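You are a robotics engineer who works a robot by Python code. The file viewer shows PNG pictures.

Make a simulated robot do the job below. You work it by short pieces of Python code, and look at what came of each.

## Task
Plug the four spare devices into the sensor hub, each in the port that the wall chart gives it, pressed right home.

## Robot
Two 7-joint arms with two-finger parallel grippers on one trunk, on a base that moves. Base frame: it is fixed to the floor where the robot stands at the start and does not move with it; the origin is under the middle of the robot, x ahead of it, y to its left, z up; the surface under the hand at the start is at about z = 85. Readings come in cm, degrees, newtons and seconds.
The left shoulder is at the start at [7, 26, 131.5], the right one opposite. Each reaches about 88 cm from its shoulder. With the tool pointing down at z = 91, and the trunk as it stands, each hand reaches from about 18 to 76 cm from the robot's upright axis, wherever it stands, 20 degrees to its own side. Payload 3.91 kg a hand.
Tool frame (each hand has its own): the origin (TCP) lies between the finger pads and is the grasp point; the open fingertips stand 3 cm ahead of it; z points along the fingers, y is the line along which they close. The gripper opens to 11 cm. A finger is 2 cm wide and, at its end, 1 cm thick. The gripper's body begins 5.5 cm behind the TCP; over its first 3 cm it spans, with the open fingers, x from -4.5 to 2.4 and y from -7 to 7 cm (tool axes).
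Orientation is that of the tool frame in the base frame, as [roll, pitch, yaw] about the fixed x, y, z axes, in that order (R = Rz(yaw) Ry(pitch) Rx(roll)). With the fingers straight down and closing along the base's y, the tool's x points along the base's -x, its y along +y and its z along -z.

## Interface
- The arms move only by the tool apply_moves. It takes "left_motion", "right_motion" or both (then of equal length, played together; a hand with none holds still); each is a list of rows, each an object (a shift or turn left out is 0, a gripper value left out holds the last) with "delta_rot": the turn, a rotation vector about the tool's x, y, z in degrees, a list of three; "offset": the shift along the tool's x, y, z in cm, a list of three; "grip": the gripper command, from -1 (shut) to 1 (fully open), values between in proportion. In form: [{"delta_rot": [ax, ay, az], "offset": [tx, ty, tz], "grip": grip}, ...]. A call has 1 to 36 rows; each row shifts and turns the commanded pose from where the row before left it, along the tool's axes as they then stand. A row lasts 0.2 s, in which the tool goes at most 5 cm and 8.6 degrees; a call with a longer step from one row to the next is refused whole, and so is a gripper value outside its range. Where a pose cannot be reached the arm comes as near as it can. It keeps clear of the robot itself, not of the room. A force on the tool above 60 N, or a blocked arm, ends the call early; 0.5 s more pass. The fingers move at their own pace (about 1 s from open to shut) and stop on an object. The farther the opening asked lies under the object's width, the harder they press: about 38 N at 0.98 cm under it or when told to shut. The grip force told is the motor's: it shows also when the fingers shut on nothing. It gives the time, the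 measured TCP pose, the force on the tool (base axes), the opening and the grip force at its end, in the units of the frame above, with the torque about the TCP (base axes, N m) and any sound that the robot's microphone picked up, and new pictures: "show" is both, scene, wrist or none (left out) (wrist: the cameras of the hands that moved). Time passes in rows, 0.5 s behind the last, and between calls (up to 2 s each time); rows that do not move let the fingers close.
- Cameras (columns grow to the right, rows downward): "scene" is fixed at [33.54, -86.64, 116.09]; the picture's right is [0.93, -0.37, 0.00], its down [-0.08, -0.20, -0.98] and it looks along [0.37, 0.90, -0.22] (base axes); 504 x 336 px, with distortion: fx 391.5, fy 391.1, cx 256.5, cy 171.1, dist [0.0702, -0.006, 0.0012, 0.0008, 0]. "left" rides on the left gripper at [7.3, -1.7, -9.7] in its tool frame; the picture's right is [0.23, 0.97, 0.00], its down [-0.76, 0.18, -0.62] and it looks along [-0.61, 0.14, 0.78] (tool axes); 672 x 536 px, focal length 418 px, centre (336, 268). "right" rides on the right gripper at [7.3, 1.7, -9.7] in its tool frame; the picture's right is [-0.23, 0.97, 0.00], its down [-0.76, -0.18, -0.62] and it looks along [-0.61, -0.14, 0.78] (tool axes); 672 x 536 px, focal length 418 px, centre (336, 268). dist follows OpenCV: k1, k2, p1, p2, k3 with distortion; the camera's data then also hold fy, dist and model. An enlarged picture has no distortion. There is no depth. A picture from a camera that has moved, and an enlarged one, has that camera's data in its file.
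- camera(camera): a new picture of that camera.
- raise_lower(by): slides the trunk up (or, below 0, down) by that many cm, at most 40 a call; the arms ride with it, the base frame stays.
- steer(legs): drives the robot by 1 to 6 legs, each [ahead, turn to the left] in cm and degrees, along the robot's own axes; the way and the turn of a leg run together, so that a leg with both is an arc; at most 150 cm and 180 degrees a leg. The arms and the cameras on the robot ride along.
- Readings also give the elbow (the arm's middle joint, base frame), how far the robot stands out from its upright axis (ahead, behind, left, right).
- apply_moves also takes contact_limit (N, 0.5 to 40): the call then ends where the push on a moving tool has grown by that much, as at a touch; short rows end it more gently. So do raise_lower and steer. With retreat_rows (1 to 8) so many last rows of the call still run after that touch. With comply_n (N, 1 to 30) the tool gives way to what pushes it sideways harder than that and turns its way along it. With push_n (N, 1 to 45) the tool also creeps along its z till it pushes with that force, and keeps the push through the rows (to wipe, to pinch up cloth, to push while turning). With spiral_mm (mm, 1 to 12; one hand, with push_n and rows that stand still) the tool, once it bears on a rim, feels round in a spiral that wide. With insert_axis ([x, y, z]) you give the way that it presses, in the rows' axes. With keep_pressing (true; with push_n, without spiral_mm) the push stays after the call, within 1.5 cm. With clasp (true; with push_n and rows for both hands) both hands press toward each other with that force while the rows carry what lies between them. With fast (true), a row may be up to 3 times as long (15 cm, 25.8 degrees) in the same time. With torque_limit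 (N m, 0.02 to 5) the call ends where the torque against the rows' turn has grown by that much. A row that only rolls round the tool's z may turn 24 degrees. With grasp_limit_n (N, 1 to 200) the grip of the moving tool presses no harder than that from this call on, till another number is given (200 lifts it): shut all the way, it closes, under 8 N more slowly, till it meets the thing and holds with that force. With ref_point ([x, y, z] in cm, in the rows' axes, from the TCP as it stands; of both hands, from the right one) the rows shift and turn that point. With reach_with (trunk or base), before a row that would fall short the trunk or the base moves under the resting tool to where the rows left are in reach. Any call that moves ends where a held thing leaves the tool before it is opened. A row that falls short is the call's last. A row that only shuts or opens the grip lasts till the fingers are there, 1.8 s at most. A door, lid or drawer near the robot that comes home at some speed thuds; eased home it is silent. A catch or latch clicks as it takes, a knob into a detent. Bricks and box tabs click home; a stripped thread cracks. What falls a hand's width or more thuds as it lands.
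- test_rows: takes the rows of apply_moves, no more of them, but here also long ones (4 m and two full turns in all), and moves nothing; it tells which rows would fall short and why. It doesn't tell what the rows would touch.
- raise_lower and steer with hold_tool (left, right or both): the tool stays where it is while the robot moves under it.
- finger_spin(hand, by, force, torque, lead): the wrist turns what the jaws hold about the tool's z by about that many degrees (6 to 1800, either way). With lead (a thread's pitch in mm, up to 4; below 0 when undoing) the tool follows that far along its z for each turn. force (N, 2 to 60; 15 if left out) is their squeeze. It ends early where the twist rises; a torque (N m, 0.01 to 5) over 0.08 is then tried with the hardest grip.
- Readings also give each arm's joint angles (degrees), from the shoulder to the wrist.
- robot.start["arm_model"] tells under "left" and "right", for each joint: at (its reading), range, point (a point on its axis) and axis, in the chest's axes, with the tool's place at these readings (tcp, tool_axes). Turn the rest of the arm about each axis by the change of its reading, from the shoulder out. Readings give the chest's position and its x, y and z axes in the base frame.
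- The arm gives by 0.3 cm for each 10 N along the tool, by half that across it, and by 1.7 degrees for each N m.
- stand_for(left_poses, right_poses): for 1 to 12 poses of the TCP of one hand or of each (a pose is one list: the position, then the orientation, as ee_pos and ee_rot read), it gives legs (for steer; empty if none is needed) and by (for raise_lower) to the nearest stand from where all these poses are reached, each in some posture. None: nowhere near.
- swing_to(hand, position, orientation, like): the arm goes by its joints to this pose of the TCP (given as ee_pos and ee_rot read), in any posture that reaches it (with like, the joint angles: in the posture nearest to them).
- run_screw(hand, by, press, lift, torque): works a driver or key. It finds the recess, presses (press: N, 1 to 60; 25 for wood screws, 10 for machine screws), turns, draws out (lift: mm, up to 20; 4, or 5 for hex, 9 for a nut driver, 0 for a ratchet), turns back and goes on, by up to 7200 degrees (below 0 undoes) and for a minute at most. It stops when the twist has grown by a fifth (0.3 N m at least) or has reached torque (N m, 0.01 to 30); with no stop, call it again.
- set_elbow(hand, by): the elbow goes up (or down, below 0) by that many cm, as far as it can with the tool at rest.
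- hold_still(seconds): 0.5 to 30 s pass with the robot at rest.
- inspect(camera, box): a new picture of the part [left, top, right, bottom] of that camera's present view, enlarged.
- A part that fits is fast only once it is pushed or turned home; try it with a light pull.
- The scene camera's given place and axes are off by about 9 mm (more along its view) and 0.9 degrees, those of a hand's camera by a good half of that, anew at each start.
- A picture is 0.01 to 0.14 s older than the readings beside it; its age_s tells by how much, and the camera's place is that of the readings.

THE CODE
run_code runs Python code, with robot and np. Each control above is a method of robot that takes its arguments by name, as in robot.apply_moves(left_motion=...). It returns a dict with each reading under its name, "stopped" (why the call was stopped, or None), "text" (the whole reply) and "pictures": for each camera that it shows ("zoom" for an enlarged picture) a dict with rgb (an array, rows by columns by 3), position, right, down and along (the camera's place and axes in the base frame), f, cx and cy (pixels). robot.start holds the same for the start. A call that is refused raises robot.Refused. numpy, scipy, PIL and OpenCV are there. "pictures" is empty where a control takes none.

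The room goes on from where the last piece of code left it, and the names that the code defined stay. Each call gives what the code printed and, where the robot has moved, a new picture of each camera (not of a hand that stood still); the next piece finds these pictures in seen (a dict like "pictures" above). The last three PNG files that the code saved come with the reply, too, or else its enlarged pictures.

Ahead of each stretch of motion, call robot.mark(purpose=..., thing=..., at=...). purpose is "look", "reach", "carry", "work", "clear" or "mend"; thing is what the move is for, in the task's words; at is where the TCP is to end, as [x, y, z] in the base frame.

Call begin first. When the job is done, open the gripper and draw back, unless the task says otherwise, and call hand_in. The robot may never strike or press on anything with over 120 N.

Request:
begin()

```text
The code runs in /workdir/runs/start0.
time: 0.0
left_ee_pos: [61.17, 16.35, 112.31]
left_ee_rot: [-179.9, 0.0, -180.0]
left_force: [0.0, 0.2, -0.1]
left_torque: [0.0, 0.0, -0.03]
left_width: 11.02
left_finger_force: 0.0
left_joint angles: [104.7, 14.0, -105.2, 71.6, -83.6, 17.2, 146.6]
left_elbow: [43.51, 32.36, 139.97]
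right_ee_pos: [50.69, -37.86, 119.84]
right_ee_rot: [-179.9, 0.1, 180.0]
right_force: [0.3, -0.5, -1.0]
right_torque: [0.0, -0.01, -0.03]
right_width: 11.0
right_finger_force: 0.2
right_joint angles: [-36.9, 146.7, 25.4, 105.5, -51.5, 33.3, 148.8]
right_elbow: [28.56, -45.76, 155.75]
trunk travel left (down, up): [-82.5, 11.5]
robot x, y, heading: [-0.23, 0.0, -0.2]
stands out: [66.5, 28.4, 40.1, 53.8]
chest position: [-0.02, 0.07, 131.4]
chest axes: [[1.0, 0.0, -0.0002], [0.0, 1.0, 0.0001], [0.0002, -0.0001, 1.0]]
at 0 s; pictures: scene, right, left
```

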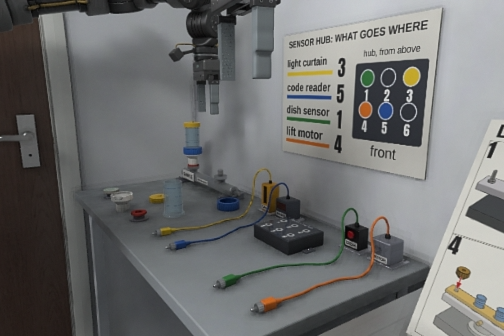

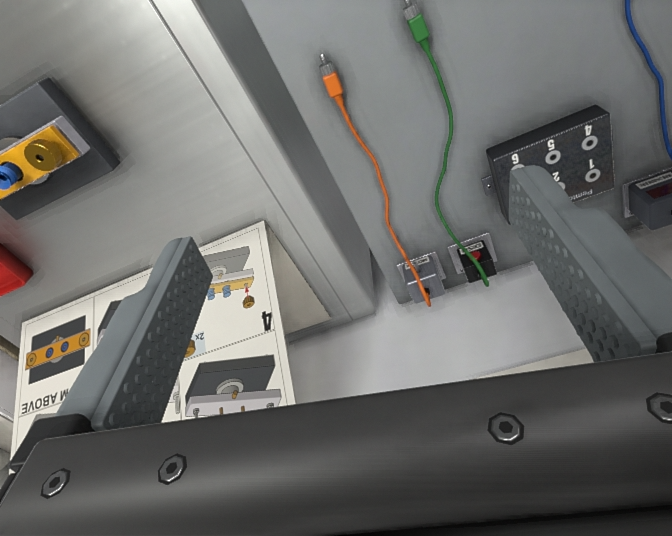

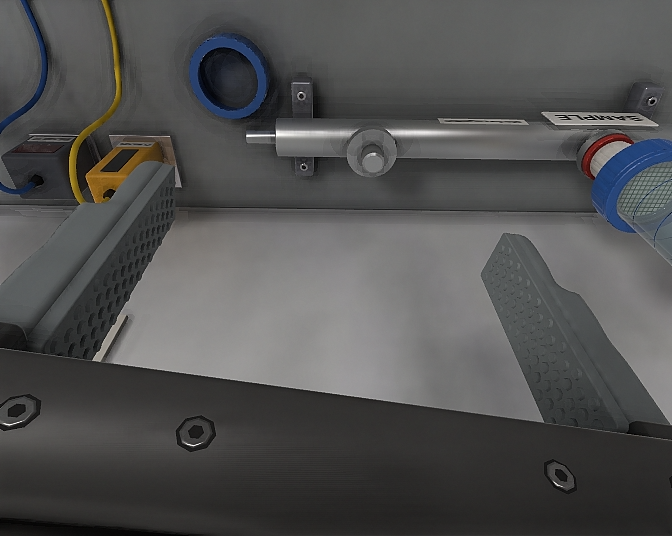

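```python
print(robot.start.keys())
for k,v in robot.start['pictures'].items():
    print(k,{a:b for a,b in v.items() if a!='rgb'})
from PIL import Image
def save(p,name):
    Image.fromarray(np.asarray(p['rgb']).astype(np.uint8)).save(name)
r=robot.inspect(camera='scene',box=[270,0,450,190]); print(r['text']); save(r['pictures']['zoom'],'a.png')
r=robot.inspect(camera='scene',box=[235,160,415,280]); save(r['pictures']['zoom'],'b.png')
r=robot.inspect(camera='scene',box=[140,210,320,330]); save(r['pictures']['zoom'],'c.png')
print(robot.start['arm_model'])
```

```text
dict_keys(['stopped', 'text', 'time', 'left_ee_pos', 'left_ee_rot', 'left_force', 'left_torque', 'left_width', 'left_finger_force', 'left_joint angles', 'left_elbow', 'right_ee_pos', 'right_ee_rot', 'right_force', 'right_torque', 'right_width', 'right_finger_force', 'right_joint angles', 'right_elbow', 'trunk travel left (down, up)', 'robot x, y, heading', 'stands out', 'chest position', 'chest axes', 'pictures', 'arm_model'])
scene {'position': array([ 33.54, -86.64, 116.09]), 'right': array([ 0.9274, -0.3742,  0.    ]), 'down': array([-0.082 , -0.2033, -0.9757]), 'along': array([ 0.3651,  0.9048, -0.2193]), 'f': 391.5, 'cx': 256.5, 'cy': 171.1, 'fy': 391.1, 'dist': array([ 0.0702, -0.006 ,  0.0012,  0.0008,  0.    ]), 'model': 'radial', 'age_s': 0.046}
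right {'position': array([ 43.35, -35.93, 129.51]), 'right': array([2.268e-01, 9.740e-01, 7.000e-04]), 'down': array([ 0.7615, -0.1778,  0.6232]), 'along': array([ 0.6072, -0.1409, -0.782 ]), 'f': 418.4, 'cx': 336.0, 'cy': 268.0, 'age_s': 0.051}
left {'position': array([ 54.08,  14.66, 121.78]), 'right': array([-2.276e-01,  9.738e-01,  1.000e-04]), 'down': array([0.763 , 0.1784, 0.6213]), 'along': array([ 0.6049,  0.1415, -0.7836]), 'f': 418.4, 'cx': 336.0, 'cy': 268.0, 'age_s': 0.042}
1.76 times; it has an f, cx and cy of its own
{'left': {'at': [104.75, 14.03, -105.18, 71.57, -83.65, 17.18, 146.59], 'range': [[-66.0, 170.0], [-23.0, 147.0], [-147.0, 147.0], [2.0, 144.0], [-84.0, 84.0], [-115.0, 115.0], [-172.0, 172.0]], 'point': [[6.97, 18.79, 0.01], [6.97, 26.03, 0.01], [17.62, 28.78, 2.81], [43.38, 32.3, 8.76], [59.19, 15.09, 7.23], [61.1, 16.35, -0.18], [61.1, 16.35, -5.68]], 'axis': [[0.0, -1.0, 0.0001], [-0.2548, 0.0001, 0.967], [-0.9382, -0.2424, -0.2472], [0.1845, 0.2539, -0.9495], [-0.7975, -0.526, -0.2956], [-0.5505, 0.8348, -0.0002], [-0.0004, 0.0, 1.0]], 'slides': [False, False, False, False, False, False, False], 'tcp': [61.11, 16.35, -19.18], 'tool_axes': [[-1.0, 0.0001, -0.0004], [0.0001, 1.0, 0.0], [0.0004, 0.0, -1.0]]}, 'right': {'at': [-36.93, 146.68, 25.41, 105.5, -51.5, 33.33, 148.82], 'range': [[-66.0, 170.0], [-23.0, 147.0], [-147.0, 147.0], [2.0, 144.0], [-84.0, 84.0], [-115.0, 115.0], [-172.0, 172.0]], 'point': [[6.97, -18.77, 0.01], [6.97, -26.0, 0.01], [12.67, -32.24, 7.6], [28.65, -45.68, 24.19], [47.06, -35.6, 13.83], [50.71, -37.8, 7.35], [50.7, -37.8, 1.85]], 'axis': [[0.0, -1.0, 0.0001], [-0.7995, 0.0001, 0.6007], [0.5019, -0.5493, 0.6681], [-0.045, 0.7548, 0.6544], [0.7146, -0.4335, 0.5491], [0.5184, 0.8551, 0.0005], [-0.0002, 0.0007, -1.0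]], 'slides': [False, False, False, False, False, False, False], 'tcp': [50.7, -37.79, -11.65], 'tool_axes': [[-1.0, 0.0007, 0.0002], [0.0007, 1.0, 0.0007], [-0.0002, 0.0007, -1.0]]}}
at 0 s; pictures: a.png, b.png, c.png
```

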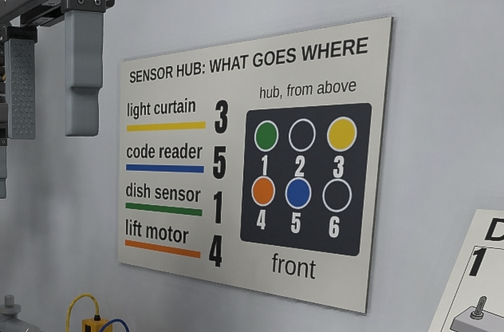

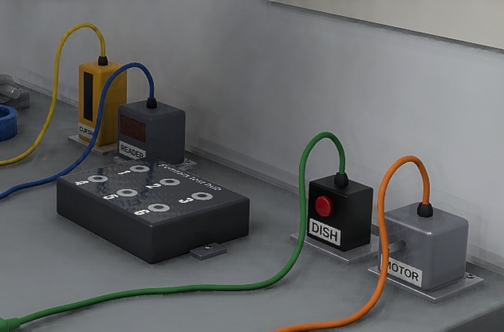

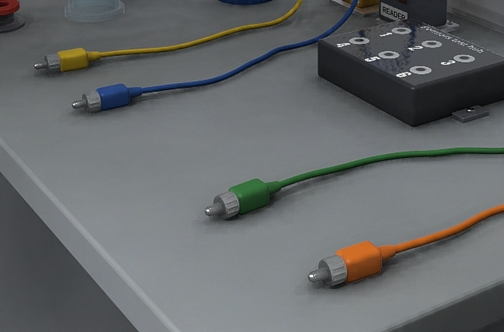

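```python
def zoom(cam,box,name,scale=1):
    r=robot.inspect(camera=cam,box=box); p=r['pictures']['zoom']
    im=Image.fromarray(np.asarray(p['rgb']).astype(np.uint8))
    if scale!=1: im=im.resize((int(im.width*scale),int(im.height*scale)),Image.LANCZOS)
    im.save(name); return p
z1=zoom('right',[295,0,455,128],'a.png')
z2=zoom('right',[475,95,635,223],'b.png')
z3=zoom('scene',[205,264,295,324],'c.png',2)
for z in (z1,z2,z3): print({a:b for a,b in z.items() if a!='rgb'},z['rgb'].shape)
```

```text
{'position': array([ 43.35, -35.93, 129.51]), 'right': array([2.268e-01, 9.740e-01, 7.000e-04]), 'down': array([ 0.7615, -0.1778,  0.6232]), 'along': array([ 0.6072, -0.1409, -0.782 ]), 'f': 1752.1, 'cx': 172.7, 'cy': 1122.2, 'age_s': 0.051} (536, 672, 3)
{'position': array([ 43.35, -35.93, 129.51]), 'right': array([2.268e-01, 9.740e-01, 7.000e-04]), 'down': array([ 0.7615, -0.1778,  0.6232]), 'along': array([ 0.6072, -0.1409, -0.782 ]), 'f': 1752.1, 'cx': -581.1, 'cy': 724.4, 'age_s': 0.051} (536, 672, 3)
{'position': array([ 33.54, -86.64, 116.09]), 'right': array([ 0.9274, -0.3742,  0.    ]), 'down': array([-0.082 , -0.2033, -0.9757]), 'along': array([ 0.3651,  0.9048, -0.2193]), 'f': 2203.5, 'cx': 288.3, 'cy': -520.3, 'age_s': 0.046} (332, 504, 3)
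at 0 s; pictures: a.png, b.png, c.png
```

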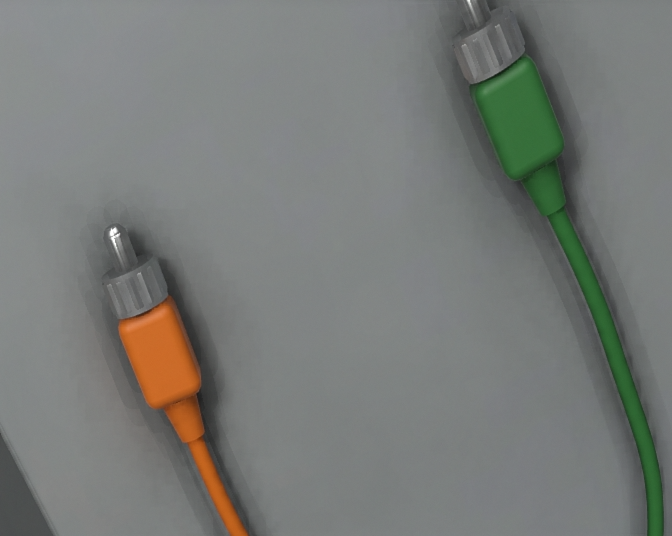

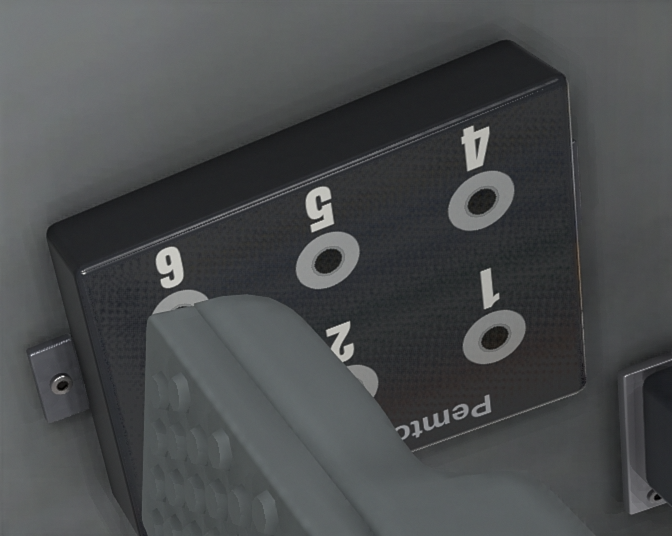

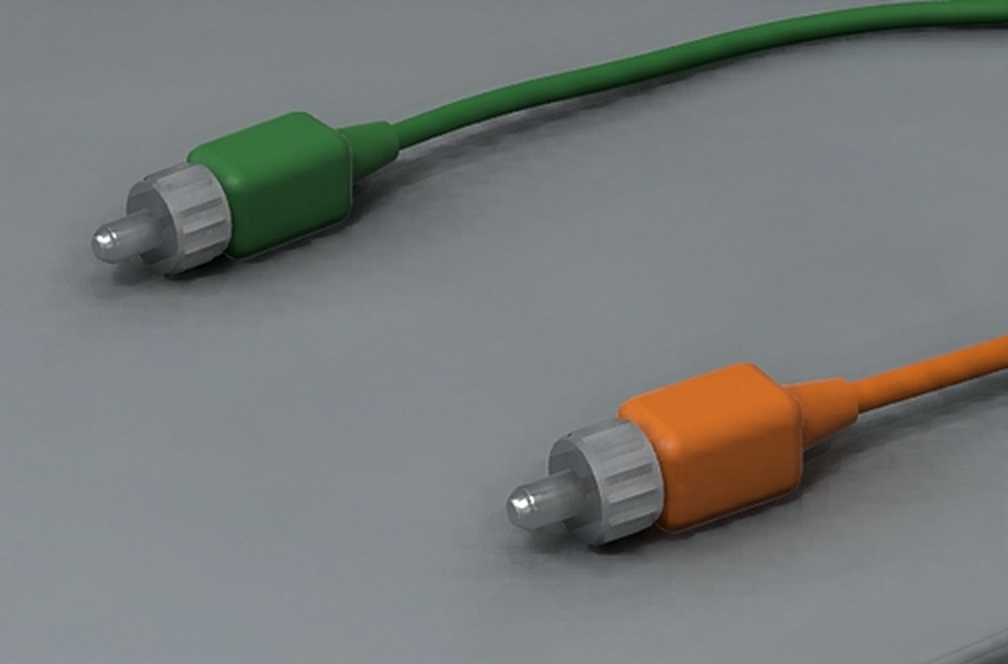

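```python
z4=zoom('scene',[245,205,335,265],'a.png',2)
z5=zoom('scene',[140,212,230,272],'b.png',2)
z6=zoom('left',[0,70,200,230],'c.png')
for z in (z4,z5,z6): print({a:b for a,b in z.items() if a!='rgb'},z['rgb'].shape)
```

```text
{'position': array([ 33.54, -86.64, 116.09]), 'right': array([ 0.9274, -0.3742,  0.    ]), 'down': array([-0.082 , -0.2033, -0.9757]), 'along': array([ 0.3651,  0.9048, -0.2193]), 'f': 2174.6, 'cx': 66.6, 'cy': -187.9, 'age_s': 0.046} (332, 504, 3)
{'position': array([ 33.54, -86.64, 116.09]), 'right': array([ 0.9274, -0.3742,  0.    ]), 'down': array([-0.082 , -0.2033, -0.9757]), 'along': array([ 0.3651,  0.9048, -0.2193]), 'f': 2171.7, 'cx': 646.2, 'cy': -225.6, 'age_s': 0.046} (332, 504, 3)
{'position': array([ 54.08,  14.66, 121.78]), 'right': array([-2.276e-01,  9.738e-01,  1.000e-04]), 'down': array([0.763 , 0.1784, 0.6213]), 'along': array([ 0.6049,  0.1415, -0.7836]), 'f': 1401.7, 'cx': 1125.6, 'cy': 663.3, 'age_s': 0.042} (536, 672, 3)
at 0 s; pictures: a.png, b.png, c.png
```

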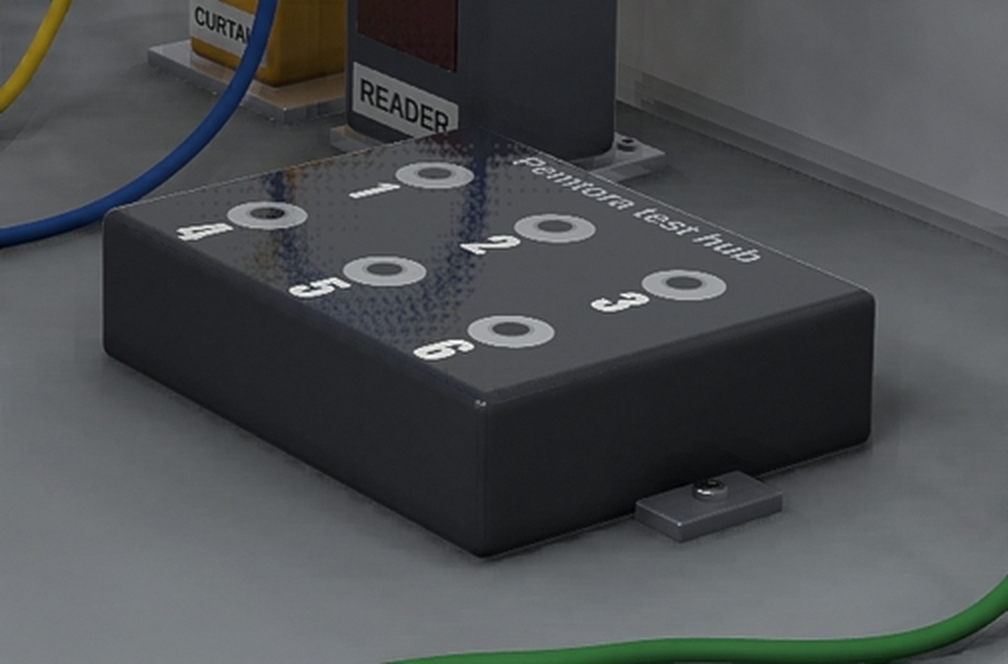

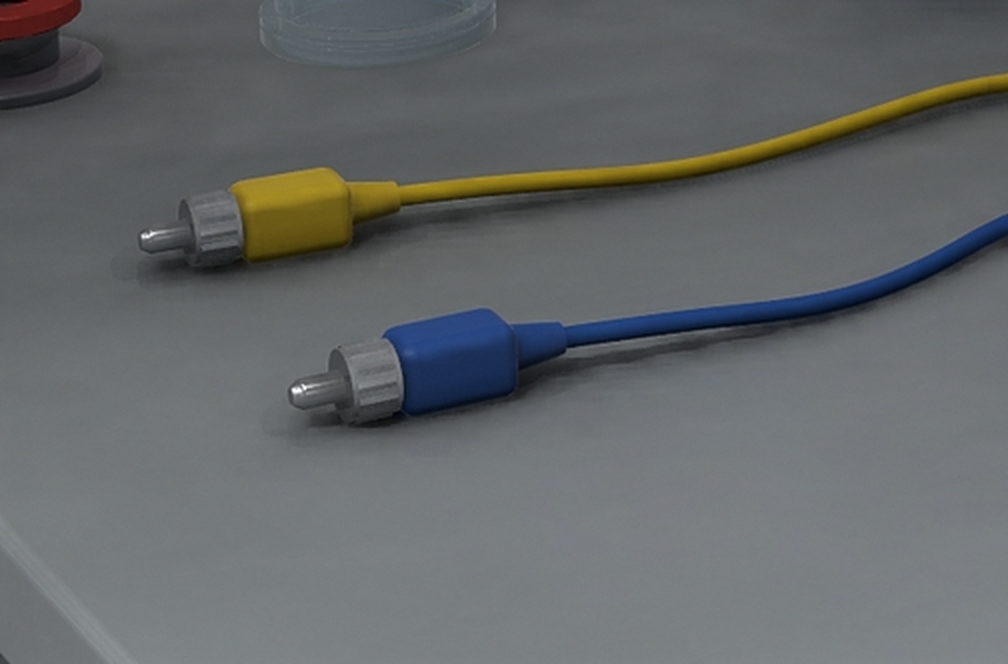

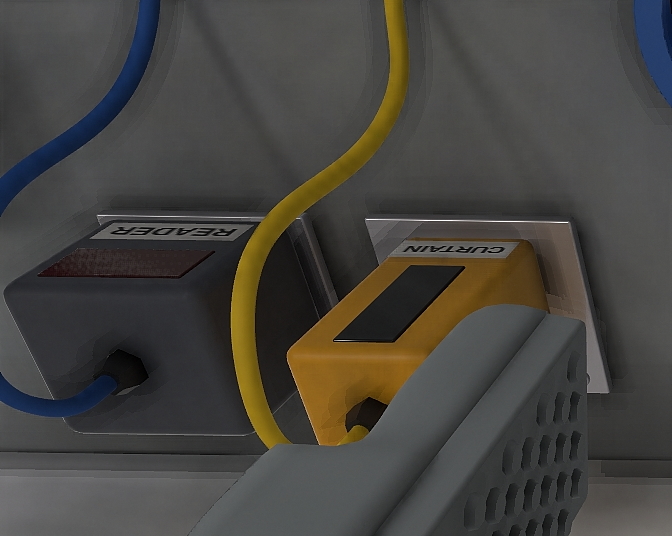

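```python
def ray(p,u,v,s=1):
    u=(u+0.5)/s-0.5; v=(v+0.5)/s-0.5
    if 'dist' in p and p.get('dist') is not None:
        import cv2
        K=np.array([[p['f'],0,p['cx']],[0,p.get('fy',p['f']),p['cy']],[0,0,1]])
        x,y=cv2.undistortPoints(np.array([[[u,v]]],float),K,np.array(p['dist']))[0,0]
    else:
        x=(u-p['cx'])/p['f']; y=(v-p['cy'])/p['f']
    d=x*np.array(p['right'])+y*np.array(p['down'])+np.array(p['along'])
    return np.array(p['position'],float),d/np.linalg.norm(d)
def tri(*rays):
    A=np.zeros((3,3));b=np.zeros(3)
    for o,d in rays:
        M=np.eye(3)-np.outer(d,d);A+=M;b+=M@o
    P=np.linalg.solve(A,b)
    return P,[float(np.linalg.norm(np.cross(P-o,d))) for o,d in rays]
def atz(r,z):
    o,d=r; return o+d*(z-o[2])/d[2]
def proj(p,P):
    q=np.array(P)-np.array(p['position']); z=q@np.array(p['along'])
    return np.array([p['cx']+p['f']*(q@np.array(p['right']))/z,p['cy']+p['f']*(q@np.array(p['down']))/z])
np.set_printoptions(precision=2,suppress=True)
for n,a,b in [('p1',(434,175),(494,337)),('p4',(267,214),(481,201)),('p5',(385,270),(328,260)),('cornerFR top',(481,402),(83,271)),('cornerFR bot',(484,556),(48,231)),('cornerFL top',(106,211),(564,77)),('screw',(709,487),(60,384))]:
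    print(n,tri(ray(z4,*a,2),ray(z2,*b)))
print('orange tip',tri(ray(z3,515,510,2),ray(z1,114,227)))
print('orange boot end',tri(ray(z3,857,396,2),ray(z1,194,440)))
print('green boot end',tri(ray(z3,398,136,2),ray(z1,555,211)))
S0=robot.start['pictures']['scene'];R0=robot.start['pictures']['right'];L0=robot.start['pictures']['left']
for n,a in [('p1',(434,175)),('p2',(554,227)),('p3',(685,284)),('p4',(267,214)),('p5',(385,270)),('p6',(511,331))]:
    print(n,atz(ray(z4,*a,2),88.2))
for n,z,a in [('g tip',z3,(98,243)),('g boot',z3,(398,136)),('o tip',z3,(512,511)),('o boot',z3,(857,396)),('y tip',z5,(141,241)),('y boot',z5,(399,194)),('b tip',z5,(291,394)),('b boot',z5,(565,336))]:
    print(n,atz(ray(z,*a,2),85.9))
```

```text
p1 (array([ 70.11, -12.69,  86.47]), [0.27113892141320306, 0.2711389214132311])
p4 (array([ 66.07, -13.56,  86.48]), [0.2510457972837843, 0.2510457972837793])
p5 (array([ 66.85, -17.22,  86.52]), [0.2248737725658576, 0.22487377256583466])
cornerFR top (array([ 65.78, -23.37,  86.44]), [0.20908792585789365, 0.2090879258578963])
cornerFR bot (array([ 65.86, -23.48,  83.6 ]), [0.2214426362795166, 0.22144263627951855])
cornerFL top (array([ 63.32, -11.97,  86.36]), [0.23017775883650626, 0.23017775883651154])
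screw (array([ 70.39, -23.32,  84.08]), [0.21427164612922092, 0.2142716461292184])
orange tip (array([ 51.89, -39.3 ,  84.34]), [0.10150939910480913, 0.10150939910482769])
orange boot end (array([ 57.07, -38.54,  84.39]), [0.07918527061369782, 0.0791852706136922])
green boot end (array([ 53.91, -29.2 ,  84.27]), [0.09884780676760847, 0.09884780676761018])
p1 [ 67.61 -17.21  88.2 ]
p2 [ 68.43 -20.5   88.2 ]
p3 [ 69.25 -23.86  88.2 ]
p4 [ 63.88 -17.94  88.2 ]
p5 [ 64.68 -21.29  88.2 ]
p6 [ 65.45 -24.67  88.2 ]
g tip [ 47.96 -33.48  85.9 ]
g boot [ 52.77 -32.15  85.9 ]
o tip [ 50.84 -41.64  85.9 ]
o boot [ 55.86 -40.85  85.9 ]
y tip [42.09 -8.35 85.9 ]
y boot [46.98 -7.74 85.9 ]
b tip [ 43.52 -16.41  85.9 ]
b boot [ 48.39 -15.69  85.9 ]
at 0 s; pictures: none, as the robot has not moved
```

```python
from scipy.spatial.transform import Rotation as Rot, Slerp
def RM(rpy): return Rot.from_euler('xyz',rpy,degrees=True).as_matrix()
def RPY(R): return Rot.from_matrix(R).as_euler('xyz',degrees=True)
def Rz(a): return Rot.from_euler('z',a,degrees=True).as_matrix()
def Ry(a): return Rot.from_euler('y',a,degrees=True).as_matrix()
def Rx(a): return Rot.from_euler('x',a,degrees=True).as_matrix()
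RD=np.diag([-1.,1,-1])
def ori(yaw,back): return Rz(yaw)@Ry(back)@RD
state={'r':robot.start}
def pose(r=None,h='right'):
    r=r or state['r']; return np.array(r[h+'_ee_pos'],float),RM(r[h+'_ee_rot'])
def rows_from(poses,start,grips=None):
    p,R=start; rows=[]
    for i,(q,Q) in enumerate(poses):
        row={'offset':[float(x) for x in R.T@(q-p)],'delta_rot':[float(x) for x in Rot.from_matrix(R.T@Q).as_rotvec(degrees=True)]}
        if grips is not None and grips[i] is not None: row['grip']=float(grips[i])
        rows.append(row); p,R=q,Q
    return rows
def lin(a,b,step=3.0,ang=6.0,n=None):
    d=np.linalg.norm(b[0]-a[0]); t=np.degrees(Rot.from_matrix(a[1].T@b[1]).magnitude())
    n=n or max(1,int(np.ceil(max(d/step,t/ang))))
    S=Slerp([0,1],Rot.from_matrix([a[1],b[1]]))
    return [(a[0]+(b[0]-a[0])*k/n,S(k/n).as_matrix()) for k in range(1,n+1)]
for al in (30,40,45):
  for name,pl,ps in [('green',(51.5,-29.8,85),15),('yellow',(46,-3,85),7),('orange',(55,-39,85),9),('blue',(47.5,-11.5,85),8)]:
    Rg=ori(ps,al); pg=np.array(pl)-2.6*Rg[:,2]
    Ri=ori(12,al-90); pi=np.array([70,-13,89.])-2.6*Ri[:,2]
    rows=rows_from([(pg+[0,0,8],Rg),(pg,Rg),(pg+[0,0,8],Rg),(pi+[0,0,4],Ri),(pi,Ri)],pose())
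    t=robot.test_rows(right_motion=rows)
    print(al,name,t['text'])
p,R=pose(); print(R.T@(R0['position']-p),R.T@R0['right'],R.T@R0['down'],R.T@R0['along'])
```

```text
30 green right hand would fall short: row 1, 2, 3, 4, 5 (row 1: joint 1, 2 at its end (1 is at the shoulder); short by 14.2 cm and 19.0 degrees; another posture of the arm reaches the last pose; with reach_with the robot looks for a place from which the rows are in reach)
30 yellow right hand would fall short: row 1, 2, 3, 4, 5 (row 1: joint 1, 2 at its end (1 is at the shoulder); short by 29.6 cm and 22.0 degrees; another posture of the arm reaches the last pose; with reach_with the robot looks for a place from which the rows are in reach)
30 orange right hand would fall short: row 1, 2, 3, 4, 5 (row 1: joint 1, 2 at its end (1 is at the shoulder); short by 13.1 cm and 17.0 degrees; another posture of the arm reaches the last pose; with reach_with the robot looks for a place from which the rows are in reach)
30 blue right hand would fall short: row 1, 2, 3, 4, 5 (row 1: joint 1, 2 at its end (1 is at the shoulder); short by 23.3 cm and 20.0 degrees; another posture of the arm reaches the last pose; with reach_with the robot looks for a place from which the rows are in reach)
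40 green right hand would fall short: row 1, 2, 3, 4, 5 (row 1: joint 1, 2 at its end (1 is at the shoulder); short by 16.3 cm and 26.0 degrees; another posture of the arm reaches the last pose; with reach_with the robot looks for a place from which the rows are in reach)
40 yellow right hand would fall short: row 1, 2, 3, 4, 5 (row 1: joint 1, 2 at its end (1 is at the shoulder); short by 30.9 cm and 29.0 degrees; another posture of the arm reaches the last pose; with reach_with the robot looks for a place from which the rows are in reach)
40 orange right hand would fall short: row 1, 2, 3, 4, 5 (row 1: joint 1, 2 at its end (1 is at the shoulder); short by 15.3 cm and 25.0 degrees; another posture of the arm reaches the last pose; with reach_with the robot looks for a place from which the rows are in reach)
40 blue right hand would fall short: row 1, 2, 3, 4, 5 (row 1: joint 1, 2 at its end (1 is at the shoulder); short by 24.8 cm and 28.0 degrees; another posture of the arm reaches the last pose; with reach_with the robot looks for a place from which the rows are in reach)
45 green right hand would fall short: row 1, 2, 3, 4, 5 (row 1: joint 1, 2, 5 at its end (1 is at the shoulder); short by 17.1 cm and 31.0 degrees; another posture of the arm reaches the last pose; with reach_with the robot looks for a place from which the rows are in reach)
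45 yellow right hand would fall short: row 1, 2, 3, 4, 5 (row 1: joint 1, 2, 5 at its end (1 is at the shoulder); short by 31.5 cm and 33.0 degrees; another posture of the arm reaches the last pose; with reach_with the robot looks for a place from which the rows are in reach)
45 orange right hand would fall short: row 1, 2, 3, 4, 5 (row 1: joint 1, 2, 5 at its end (1 is at the shoulder); short by 16.2 cm and 29.0 degrees; another posture of the arm reaches the last pose; with reach_with the robot looks for a place from which the rows are in reach)
45 blue right hand would fall short: row 1, 2, 3, 4, 5 (row 1: joint 1, 2, 5 at its end (1 is at the shoulder); short by 25.6 cm and 33.0 degrees; another posture of the arm reaches the last pose; with reach_with the robot looks for a place from which the rows are in reach)
[ 7.32  1.91 -9.69] [-0.23  0.97 -0.  ] [-0.76 -0.18 -0.62] [-0.61 -0.14  0.78]
at 0 s; pictures: scene
```

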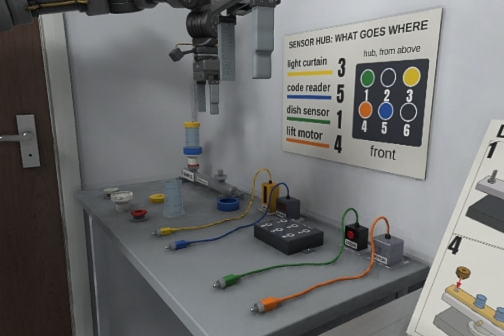

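```python
from scipy.optimize import least_squares
AM=robot.start['arm_model']
def fk(q,h='right',chest=(0,0,131.4),full=False):
    m=AM[h]; R=np.eye(3); t=np.zeros(3); pts=[]
    for i in range(7):
        a=np.array(m['axis'][i]);a=a/np.linalg.norm(a); p=np.array(m['point'][i])
        pts.append(R@p+t+chest)
        Ri=Rot.from_rotvec(a*np.radians(q[i]-m['at'][i])).as_matrix()
        t=R@(p-Ri@p)+t; R=R@Ri
    P=R@np.array(m['tcp'])+t+chest; Q=R@np.array(m['tool_axes']).T
    return (P,Q,pts) if full else (P,Q)
def ik(P,Q,q0,h='right',chest=(0,0,131.4),w=0.0,margin=2):
    rg=np.array(AM[h]['range']); lo=rg[:,0]+margin; hi=rg[:,1]-margin
    mid=(lo+hi)/2; half=(hi-lo)/2
    def f(q):
        p,R=fk(q,h,chest)
        return np.r_[p-P,Rot.from_matrix(Q.T@R).as_rotvec(degrees=True)*0.5,w*((q-mid)/half)**3]
    s=least_squares(f,np.clip(q0,lo+.01,hi-.01),bounds=(lo,hi),max_nfev=80)
    return s.x,np.linalg.norm(s.fun[:6])
rng=np.random.default_rng(0)
def sols(P,Q,h='right',chest=(0,0,131.4),n=16):
    rg=np.array(AM[h]['range']); out=[]
    for k in range(n):
        q,e=ik(P,Q,rng.uniform(rg[:,0],rg[:,1]),h,chest,w=0.3)
        if e<0.3 and all(np.abs(q-o).max()>10 for o in out): out.append(q)
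    return out
import time;t0=time.time()
np.set_printoptions(precision=1,suppress=True,linewidth=150)
for cz in (131.4,120):
 for al in (35,):
  for name,pl,ps in [('green',(51.5,-29.8,85),15),('yellow',(46,-3,85),7)]:
    Rg=ori(ps,al); pg=np.array(pl)-2.6*Rg[:,2]
    for q in sols(pg,Rg,chest=(0,0,cz)): print(cz,al,name,q,fk(q,chest=(0,0,cz),full=True)[2][3])
  Ri=ori(12,al-90); pi=np.array([70,-13,89.])-2.6*Ri[:,2]
  for q in sols(pi,Ri,chest=(0,0,cz)): print(cz,al,'ins',q,fk(q,chest=(0,0,cz),full=True)[2][3])
print(time.time()-t0)
```

```text
131.4 35 green [  79.    -2.7  145.    36.6   67.2   63.2 -139.5] [ 43.7 -26.  121.7]
131.4 35 yellow [  56.8  -16.8   18.6    4.   -73.5 -113.    84.2] [ 39.1 -16.  113.9]
131.4 35 ins [ 38.1  22.8 -57.8  83.9  -3.8 -47.7  56.4] [ 30.4 -38.2 104.2]
120 35 yellow [  95.5  -14.2 -135.6   59.1  -67.7   59.7  151.2] [ 43.2 -14.6 121.3]
120 35 ins [ 36.9  18.  -34.9  96.8 -26.8 -63.4  56.7] [ 30.9 -36.   92.3]
120 35 ins [ 46.2  25.2 -50.1  96.5 -30.8 -59.8  76. ] [ 33.8 -40.   97. ]
16.36347222328186
at 0 s; pictures: none, as the robot has not moved
```

```python
def rotm(a,t):
    c,s=np.cos(t),np.sin(t);x,y,z=a
    K=np.array([[0,-z,y],[z,0,-x],[-y,x,0]]);return np.eye(3)+s*K+(1-c)*K@K
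MM={h:dict(ax=[np.array(a)/np.linalg.norm(a) for a in AM[h]['axis']],pt=[np.array(a) for a in AM[h]['point']],at=np.array(AM[h]['at']),tcp=np.array(AM[h]['tcp']),T=np.array(AM[h]['tool_axes']).T,rg=np.array(AM[h]['range'])) for h in ('left','right')}
def fkj(q,h,chest):
    m=MM[h];R=np.eye(3);t=np.zeros(3);pts=[];axs=[]
    for i in range(7):
        p=m['pt'][i];pts.append(R@p+t+chest);axs.append(R@m['ax'][i])
        Ri=rotm(m['ax'][i],np.radians(q[i]-m['at'][i]));t=R@(p-Ri@p)+t;R=R@Ri
    P=R@m['tcp']+t+chest;pts=np.array(pts);axs=np.array(axs)
    J=np.r_[np.cross(axs,P-pts).T,30*axs.T]
    return P,R@m['T'],J,pts
def rv(R):
    v=np.array([R[2,1]-R[1,2],R[0,2]-R[2,0],R[1,0]-R[0,1]])/2;s=np.linalg.norm(v);c=(np.trace(R)-1)/2
    return v*np.arctan2(s,c)/s if s>1e-9 else v
def ik2(P,Q,q,h,chest,it=60,k=0.0):
    rg=MM[h]['rg'];q=np.array(q,float);mid=rg.mean(1);half=(rg[:,1]-rg[:,0])/2
    for i in range(it):
        p,R,J,pts=fkj(q,h,chest);e=np.r_[P-p,30*rv(Q@R.T)]
        if np.linalg.norm(e)<0.02 and (k==0 or i>it-15): break
        Jp=J.T@np.linalg.inv(J@J.T+0.5*np.eye(6));dq=Jp@e
        if k and i<it-15:
            N=np.eye(7)-np.linalg.pinv(J)@J
            lo=q-rg[:,0]+3;hi=rg[:,1]-q+3
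            g=(1/lo**2-1/hi**2)*100
            d=N@g*k; n=np.linalg.norm(d)
            dq=dq+d*min(1,0.08/(n+1e-9))
        n=np.abs(dq).max()
        if n>0.4:dq*=0.4/n
        q=np.clip(q+np.degrees(dq),rg[:,0],rg[:,1])
    p,R,J,pts=fkj(q,h,chest)
    return q,np.linalg.norm(np.r_[P-p,30*rv(Q@R.T)]),pts
def marg(q,h): rg=MM[h]['rg'];return np.minimum(q-rg[:,0],rg[:,1]-q).min()
def sols(P,Q,h,chest,n=20):
    rg=MM[h]['rg'];out=[]
    for k in range(n):
        q,e,pts=ik2(P,Q,rng.uniform(rg[:,0],rg[:,1]),h,chest,it=90,k=1.0)
        if e<0.1 and all(np.abs(q-o[0]).max()>20 for o in out): out.append((q,pts))
    return out
t0=time.time()
for h in ('right','left'):
 for cz in (131.4,120):
  ch=np.array([0,0,cz])
  for al in (25,35):
   for name,pl,ps in [('green',(51.5,-29.8,85),15),('yellow',(46,-3,85),7)]:
    Rg=ori(ps,al); pg=np.array(pl)-2.6*Rg[:,2]
    for q,pts in sols(pg,Rg,h,ch,14): print(h,cz,al,name,q,round(marg(q,h)),pts[3])
   Ri=ori(12,al-90); pi=np.array([70,-13,89.])-2.6*Ri[:,2]
   for q,pts in sols(pi,Ri,h,ch,14): print(h,cz,al,'ins',q,round(marg(q,h)),pts[3])
print(time.time()-t0)
```

```text
right 131.4 25 yellow [  81.1  -10.6 -125.6   55.3  -69.    33.2  150.2] 12 [ 43.  -16.6 124. ]
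right 131.4 25 ins [ 36.1  23.4 -65.   82.7  15.3 -38.8  48.8] 46 [ 29.1 -38.5 103.2]
right 131.4 35 green [  78.5   -2.   146.    34.9   68.    64.5 -138.3] 1 [ 43.6 -26.4 121.3]
right 131.4 35 ins [ 42.9  25.  -66.1  83.9  -4.  -47.4  64.7] 48 [ 32.  -39.4 106.3]
right 131.4 35 ins [ 32.1  18.6 -46.5  83.9  -3.4 -48.1  44.6] 42 [ 28.2 -35.9 101.6]
right 120 25 green [ 100.    16.9 -136.5   73.5  -71.7   36.9  124.4] 11 [ 43.6 -35.  124.2]
right 120 25 green [  98.7  -18.3  129.8   75.7   64.    40.5 -160.6] 5 [ 43.5 -16.4 123.6]
right 120 25 yellow [  95.5   -5.8 -120.7   72.4  -70.3   38.   159.4] 13 [ 44.3 -19.5 122. ]
right 120 25 ins [ 45.   29.1 -63.3  98.6   1.6 -54.4  59.8] 45 [ 32.3 -42.   96.7]
right 120 25 ins [ 31.8  19.7 -41.2  98.6   0.7 -54.2  38. ] 43 [ 28.1 -36.8  90.4]
right 120 35 green [  93.9    5.5 -146.6   52.2  -84.    52.8  105.3] 0 [ 44.9 -27.9 120. ]
right 120 35 yellow [  95.1  -14.3 -135.1   58.4  -69.1   59.3  150. ] 9 [ 43.2 -14.5 121. ]
right 120 35 ins [ 48.4  26.4 -53.7  96.4 -31.1 -59.   79.7] 48 [ 34.4 -40.6  98.2]
right 120 35 ins [ 37.5  18.7 -36.   96.7 -27.2 -63.1  58.4] 42 [ 31.2 -36.4  92.6]
left 131.4 25 yellow [  88.3  -17.8 -147.    60.9  -31.8   47.1 -169.2] 0 [ 42.4  12.8 127.8]
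left 120 25 yellow [  88.6   -9.  -107.4   61.7  -79.6   31.3  167.1] 4 [ 43.8  17.2 118.2]
left 120 25 yellow [ 103.9  -13.9 -140.2   75.3  -32.    49.5 -163.6] 7 [ 42.7  15.  126.4]
left 120 25 ins [ 63.7 -19.4 -91.   48.8   1.7 -79.1  94.4] 4 [ 38.   10.5 104.6]
left 120 35 yellow [  99.8  -15.4 -144.5   65.3  -28.3   64.2 -165. ] 3 [ 42.9  14.3 123.7]
left 120 35 ins [ 62.3 -19.5 -76.8  48.7  -6.  -78.9  90. ] 3 [ 38.   10.5 104.5]
22.911144971847534
at 0 s; pictures: none, as the robot has not moved
```

```python
t0=time.time()
PL={'green':((51.5,-29.8,85),15),'yellow':((46,-3,85),7),'orange':((55,-39,85),9),'blue':((47.5,-11.5,85),8)}
def best(P,Q,h,ch,seeds):
    out=[]
    for s in seeds:
        q,e,pts=ik2(P,Q,s,h,ch,it=70,k=1.0)
        out.append((round(marg(q,h)) if e<0.1 else -round(e)-1,q,pts))
    return out
seeds=[[-50,130,20,90,-50,40,150],[100,20,-130,75,-60,40,130]]
for al in (35,):
 for cz in (115,108,100,93):
  for dx in (0,8):
    ch=np.array([dx,0,cz]);s=''
    for name,(pl,ps) in PL.items():
        Rg=ori(ps,al); pg=np.array(pl)-2.6*Rg[:,2]
        s+=f' {name} {[o[0] for o in best(pg,Rg,"right",ch,seeds)]}'
    Ri=ori(12,al-90); pi=np.array([70,-13,89.])-2.6*Ri[:,2]
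    s+=f' ins {[o[0] for o in best(pi,Ri,"right",ch,seeds)]}'
    print(al,cz,dx,s)
print(time.time()-t0)
```

```text
35 115 0  green [-20, -2] yellow [-31, 10] orange [-21, -26] blue [-25, 11] ins [-18, 37]
35 115 8  green [-11, 8] yellow [-26, 3] orange [-10, 1] blue [-20, 8] ins [-15, 24]
35 108 0  green [-18, -7] yellow [-29, 11] orange [-22, -30] blue [-23, 11] ins [-12, 27]
35 108 8  green [-8, 7] yellow [-23, 1] orange [-8, -3] blue [-17, 8] ins [-10, 10]
35 100 0  green [-20, -18] yellow [-28, 9] orange [-25, -36] blue [-23, 5] ins [-8, 24]
35 100 8  green [-10, 1] yellow [-21, 3] orange [-11, -12] blue [-16, 8] ins [-6, 4]
35 93 0  green [-24, -28] yellow [-29, 2] orange [-27, -44] blue [-25, -6] ins [-7, 22]
35 93 8  green [-14, -5] yellow [-22, 5] orange [-16, -25] blue [-17, 13] ins [-5, 4]
3.4261507987976074
at 0 s; pictures: none, as the robot has not moved
```

```python
for n,uv in [('front left',(75,192)),('front',(193,335)),('front mid',(135,264)),('rear right',(430,265)),('right edge',(330,328)),('rear',(330,228))]:
    print(n,atz(ray(S0,*uv),83.6),atz(ray(S0,*uv),85))
def brot(a,t):
    x,y,z=a;K=np.array([[0,-z,y],[z,0,-x],[-y,x,0]])
    return np.eye(3)+np.sin(t)[:,None,None]*K+(1-np.cos(t))[:,None,None]*(K@K)
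def bfk(q,h):
    m=MM[h];N=len(q);R=np.tile(np.eye(3),(N,1,1));t=np.zeros((N,3));pts=[];axs=[]
    for i in range(7):
        p=m['pt'][i];pts.append(R@p+t);axs.append(R@m['ax'][i])
        Ri=brot(m['ax'][i],np.radians(q[:,i]-m['at'][i]));t=np.einsum('nij,nj->ni',R,p-Ri@p)+t;R=R@Ri
    P=R@m['tcp']+t;pts=np.stack(pts,1);axs=np.stack(axs,1)
    J=np.concatenate([np.cross(axs,P[:,None]-pts),30*axs],2).transpose(0,2,1)
    return P,R@m['T'],J,pts
def bik(P,Q,q,h,it=60):
    rg=MM[h]['rg'];q=np.array(q,float)
    for i in range(it):
        p,R,J,pts=bfk(q,h);e=np.concatenate([P-p,30*Rot.from_matrix(Q@R.transpose(0,2,1)).as_rotvec()],1)
        JT=J.transpose(0,2,1);Jp=JT@np.linalg.inv(J@JT+0.3*np.eye(6));dq=np.einsum('nij,nj->ni',Jp,e)
        if i<it-10:
            lo=q-rg[:,0]+3;hi=rg[:,1]-q+3;g=(1/lo**2-1/hi**2)*100
            d=g-np.einsum('nij,nj->ni',Jp@J,g);n=np.linalg.norm(d,axis=1,keepdims=True)
            dq=dq+d*np.minimum(1,0.08/(n+1e-9))
        n=np.abs(dq).max(1,keepdims=True);dq*=np.minimum(1,0.4/(n+1e-9))
        q=np.clip(q+np.degrees(dq),rg[:,0],rg[:,1])
    p,R,J,pts=bfk(q,h);e=np.linalg.norm(np.concatenate([P-p,30*Rot.from_matrix(Q@R.transpose(0,2,1)).as_rotvec()],1),axis=1)
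    m=np.minimum(q-rg[:,0],rg[:,1]-q).min(1)
    return q,np.where(e<0.15,m,-e),pts
import itertools
def targets(al):
    T=[]
    for name,(pl,ps) in PL.items():
        Rg=ori(ps,al); T.append((np.array(pl)-2.6*Rg[:,2],Rg))
    Ri=ori(12,al-90); T.append((np.array([70,-16,89.])-2.6*Ri[:,2],Ri))
    return T
def search(cfg,h,seed):
    P=[];Q=[]
    for al,cz,dx,dy,hd in cfg:
        B=Rz(hd)
        for p,R in targets(al): P.append(B.T@(p-[dx,dy,cz]));Q.append(B.T@R)
    q,m,pts=bik(np.array(P),np.array(Q),np.tile(seed,(len(P),1)),h)
    return q.reshape(len(cfg),5,7),m.reshape(len(cfg),5)
t0=time.time()
cfg=list(itertools.product((30,35),(131.4,124,116),(0,4,8),(0,),(-30,-20,-10,0,10,20)))
q,m=search(cfg,'right',[100,10,-130,65,-60,40,130])
o=np.argsort(-m.min(1))
for i in o[:25]: print(cfg[i],m[i])
print(time.time()-t0)
```

```text
front left [25.9 41.3 83.6] [26.3 35.8 85. ]
front [ 43.1 -40.7  83.6] [ 42.7 -42.6  85. ]
front mid [ 38.  -16.2  83.6] [ 37.8 -19.3  85. ]
rear right [ 87.7 -36.4  83.6] [ 85.4 -38.6  85. ]
right edge [ 60.6 -46.1  83.6] [ 59.5 -47.8  85. ]
rear [ 81.  -14.1  83.6] [ 78.9 -17.2  85. ]
(30, 131.4, 0, 0, 20) [13.7 10.4 11.  16.5 41.9]
(30, 131.4, 4, 0, 10) [14.  10.3 11.2 15.4 42.3]
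(30, 131.4, 8, 0, 0) [14.  11.1  9.8 15.5 43.4]
(35, 131.4, 4, 0, 20) [13.1  7.9  9.1 13.6 34.1]
(35, 131.4, 8, 0, 10) [13.4  7.1 10.6 12.5 34.6]
(35, 131.4, 0, 0, 20) [11.6 13.8  6.2 16.5 40.8]
(35, 131.4, 4, 0, 10) [10.9 13.8  5.7 16.2 41.3]
(30, 131.4, 0, 0, 10) [12.3 15.3  5.5 16.4 49.5]
(30, 131.4, 8, 0, 10) [15.   5.2 12.8  9.4 35.9]
(30, 131.4, 4, 0, 20) [14.6  5.2 12.5 10.5 35.5]
(30, 124, 0, 0, 10) [10.5 10.8  4.8 15.6 39.3]
(30, 124, 4, 0, 0) [10.7 11.6  4.5 15.6 40.5]
(35, 131.4, 8, 0, 0) [11.2 13.9  4.4 15.6 42.5]
(30, 124, 8, 0, 0) [13.2  4.3  9.   9.5 33. ]
(35, 124, 8, 0, 0) [10.1  7.5  4.2 13.1 33.2]
(30, 124, 0, 0, 20) [11.3  4.2  5.1 10.8 31.3]
(30, 124, 8, 0, -10) [10.5  5.4  4.1 15.2 42. ]
(35, 124, 4, 0, 10) [ 9.7  8.4  3.8 13.1 31.9]
(30, 124, 4, 0, 10) [12.3  3.8  6.9  9.5 31.8]
(35, 124, 0, 0, 20) [ 9.   7.9  3.7 14.4 31.3]
(35, 131.4, 8, 0, 20) [14.1  2.8 11.5  7.9 28.2]
(30, 131.4, 4, 0, 0) [12.1 13.8  2.3 15.8 50.7]
(35, 124, 8, 0, 10) [10.2  1.9  5.7  6.4 24.7]
(35, 124, 4, 0, 20) [ 8.6  1.6  4.6  7.6 24.1]
(30, 116, 8, 0, -10) [ 9.8  8.1  1.5 13.4 34.8]
0.5257384777069092
at 0 s; pictures: none, as the robot has not moved
```

```python
cfg=list(itertools.product((30,35,40),(140,135,131.4,124),(0,4,8),(0,),(-60,-50,-40,-30,-20,-10,0)))
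q,m=search(cfg,'left',[100,10,-130,65,-60,40,150])
o=np.argsort(-m.min(1))
for i in o[:8]: print('L',cfg[i],m[i])
cfg=list(itertools.product((35,38,40),(140,135,131.4),(0,2,4,6,8),(0,),(5,10,15,20,25)))
q,m=search(cfg,'right',[100,10,-130,65,-60,40,130])
o=np.argsort(-m.min(1))
for i in o[:25]: print('R',cfg[i],m[i])
i=cfg.index((35,131.4,4,0,15));print(m[i]);print(q[i])
print('blue ring',tri(ray(S0,192,151),ray(L0,655,186)))
print('red ring',tri(ray(S0,190,168),ray(L0,607,156)))
print('valve top',tri(ray(S0,220,170),ray(L0,372,161)))
print('loose ring',tri(ray(S0,227,200),ray(L0,229,78)))
za=zoom('scene',[90,60,270,230],'a.png',2)
```

```text
L (30, 140, 8, 0, -60) [-1.1 -1.4 -0.3 -3.8  8.1]
L (35, 135, 4, 0, -60) [-1.7 -2.2 -3.6 -4.2 10.5]
L (40, 135, 8, 0, -60) [-3.  -2.6  0.5 -4.9  5.1]
L (40, 131.4, 4, 0, -60) [-3.3 -3.2 -1.8 -5.2 -2. ]
L (35, 140, 8, 0, -60) [ 0.6  0.  -5.4 -2.  10.8]
L (30, 131.4, 0, 0, -60) [-4.  -4.5 -2.  -6.4 10.3]
L (30, 135, 4, 0, -60) [-4.  -4.2  1.5 -6.4  8.1]
L (35, 131.4, 0, 0, -60) [-1.5 -2.1 -7.1 -4.1 12.1]
R (35, 140, 4, 0, 25) [17.4 14.9 16.1 18.9 46.3]
R (35, 140, 6, 0, 20) [16.9 14.6 15.3 18.3 46.2]
R (35, 140, 2, 0, 25) [16.7 17.3 14.6 18.9 49.3]
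R (35, 140, 8, 0, 15) [16.3 14.6 14.5 17.7 46.3]
R (38, 140, 4, 0, 25) [16.2 16.8 14.2 18.7 45.2]
R (38, 140, 6, 0, 25) [16.9 14.2 15.4 18.7 42.4]
R (35, 140, 4, 0, 20) [16.1 16.7 14.1 18.3 49.1]
R (40, 140, 6, 0, 25) [16.1 15.5 14.1 18.6 41.7]
R (38, 140, 8, 0, 20) [16.4 13.9 14.5 18.1 42.3]
R (35, 140, 6, 0, 15) [15.6 16.2 13.3 17.8 49.2]
R (38, 140, 6, 0, 20) [15.6 16.5 13.2 18.1 45.1]
R (40, 140, 8, 0, 20) [15.6 15.2 13.2 18.  41.6]
R (40, 140, 8, 0, 25) [16.9 13.  15.3 18.5 39.1]
R (35, 140, 8, 0, 10) [15.1 15.7 12.5 17.2 49.5]
R (35, 140, 6, 0, 25) [18.  12.4 17.  18.2 43.6]
R (38, 140, 8, 0, 15) [15.1 16.  12.4 17.6 45.2]
R (35, 140, 8, 0, 20) [17.4 12.1 16.2 17.3 43.4]
R (35, 135, 2, 0, 25) [14.6 11.8 12.3 17.6 40.1]
R (38, 140, 8, 0, 25) [17.6 11.8 16.4 17.4 39.8]
R (35, 135, 4, 0, 20) [14.5 11.5 12.  17.2 40. ]
R (35, 135, 8, 0, 10) [14.2 11.5 11.4 16.2 40.4]
R (35, 135, 6, 0, 15) [14.3 11.3 11.7 16.5 40.1]
R (38, 135, 4, 0, 25) [14.1 11.  11.6 17.2 36.3]
R (40, 135, 4, 0, 25) [13.4 12.3 10.7 17.4 35.9]
R (38, 135, 6, 0, 20) [14.  10.6 11.3 16.2 36.2]
[12.6 10.6  8.7 16.1 37.5]
[[  83.9   36.6 -132.1   77.9  -71.4   27.2  127.3]
 [  77.8   13.3 -115.6   77.7  -70.4   27.6  161.4]
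 [  81.9   38.8 -138.3   58.1  -73.5   36.7  110.6]
 [  80.7   22.8 -121.6   83.6  -67.7   27.6  155.9]
 [  34.4   51.6  -71.8  106.5   11.1  -54.2   71.7]]
blue ring (array([62.3, 40.7, 94.1]), [0.449998496766546, 0.44999849676654674])
red ring (array([61.9, 40.1, 88.5]), [1.0670012321292817, 1.0670012321292732])
valve top (array([65.9, 20.5, 91.6]), [0.61648690277926, 0.6164869027792619])
loose ring (array([64.1,  8.5, 86. ]), [0.5883479749399502, 0.5883479749399628])
at 0 s; pictures: a.png
```

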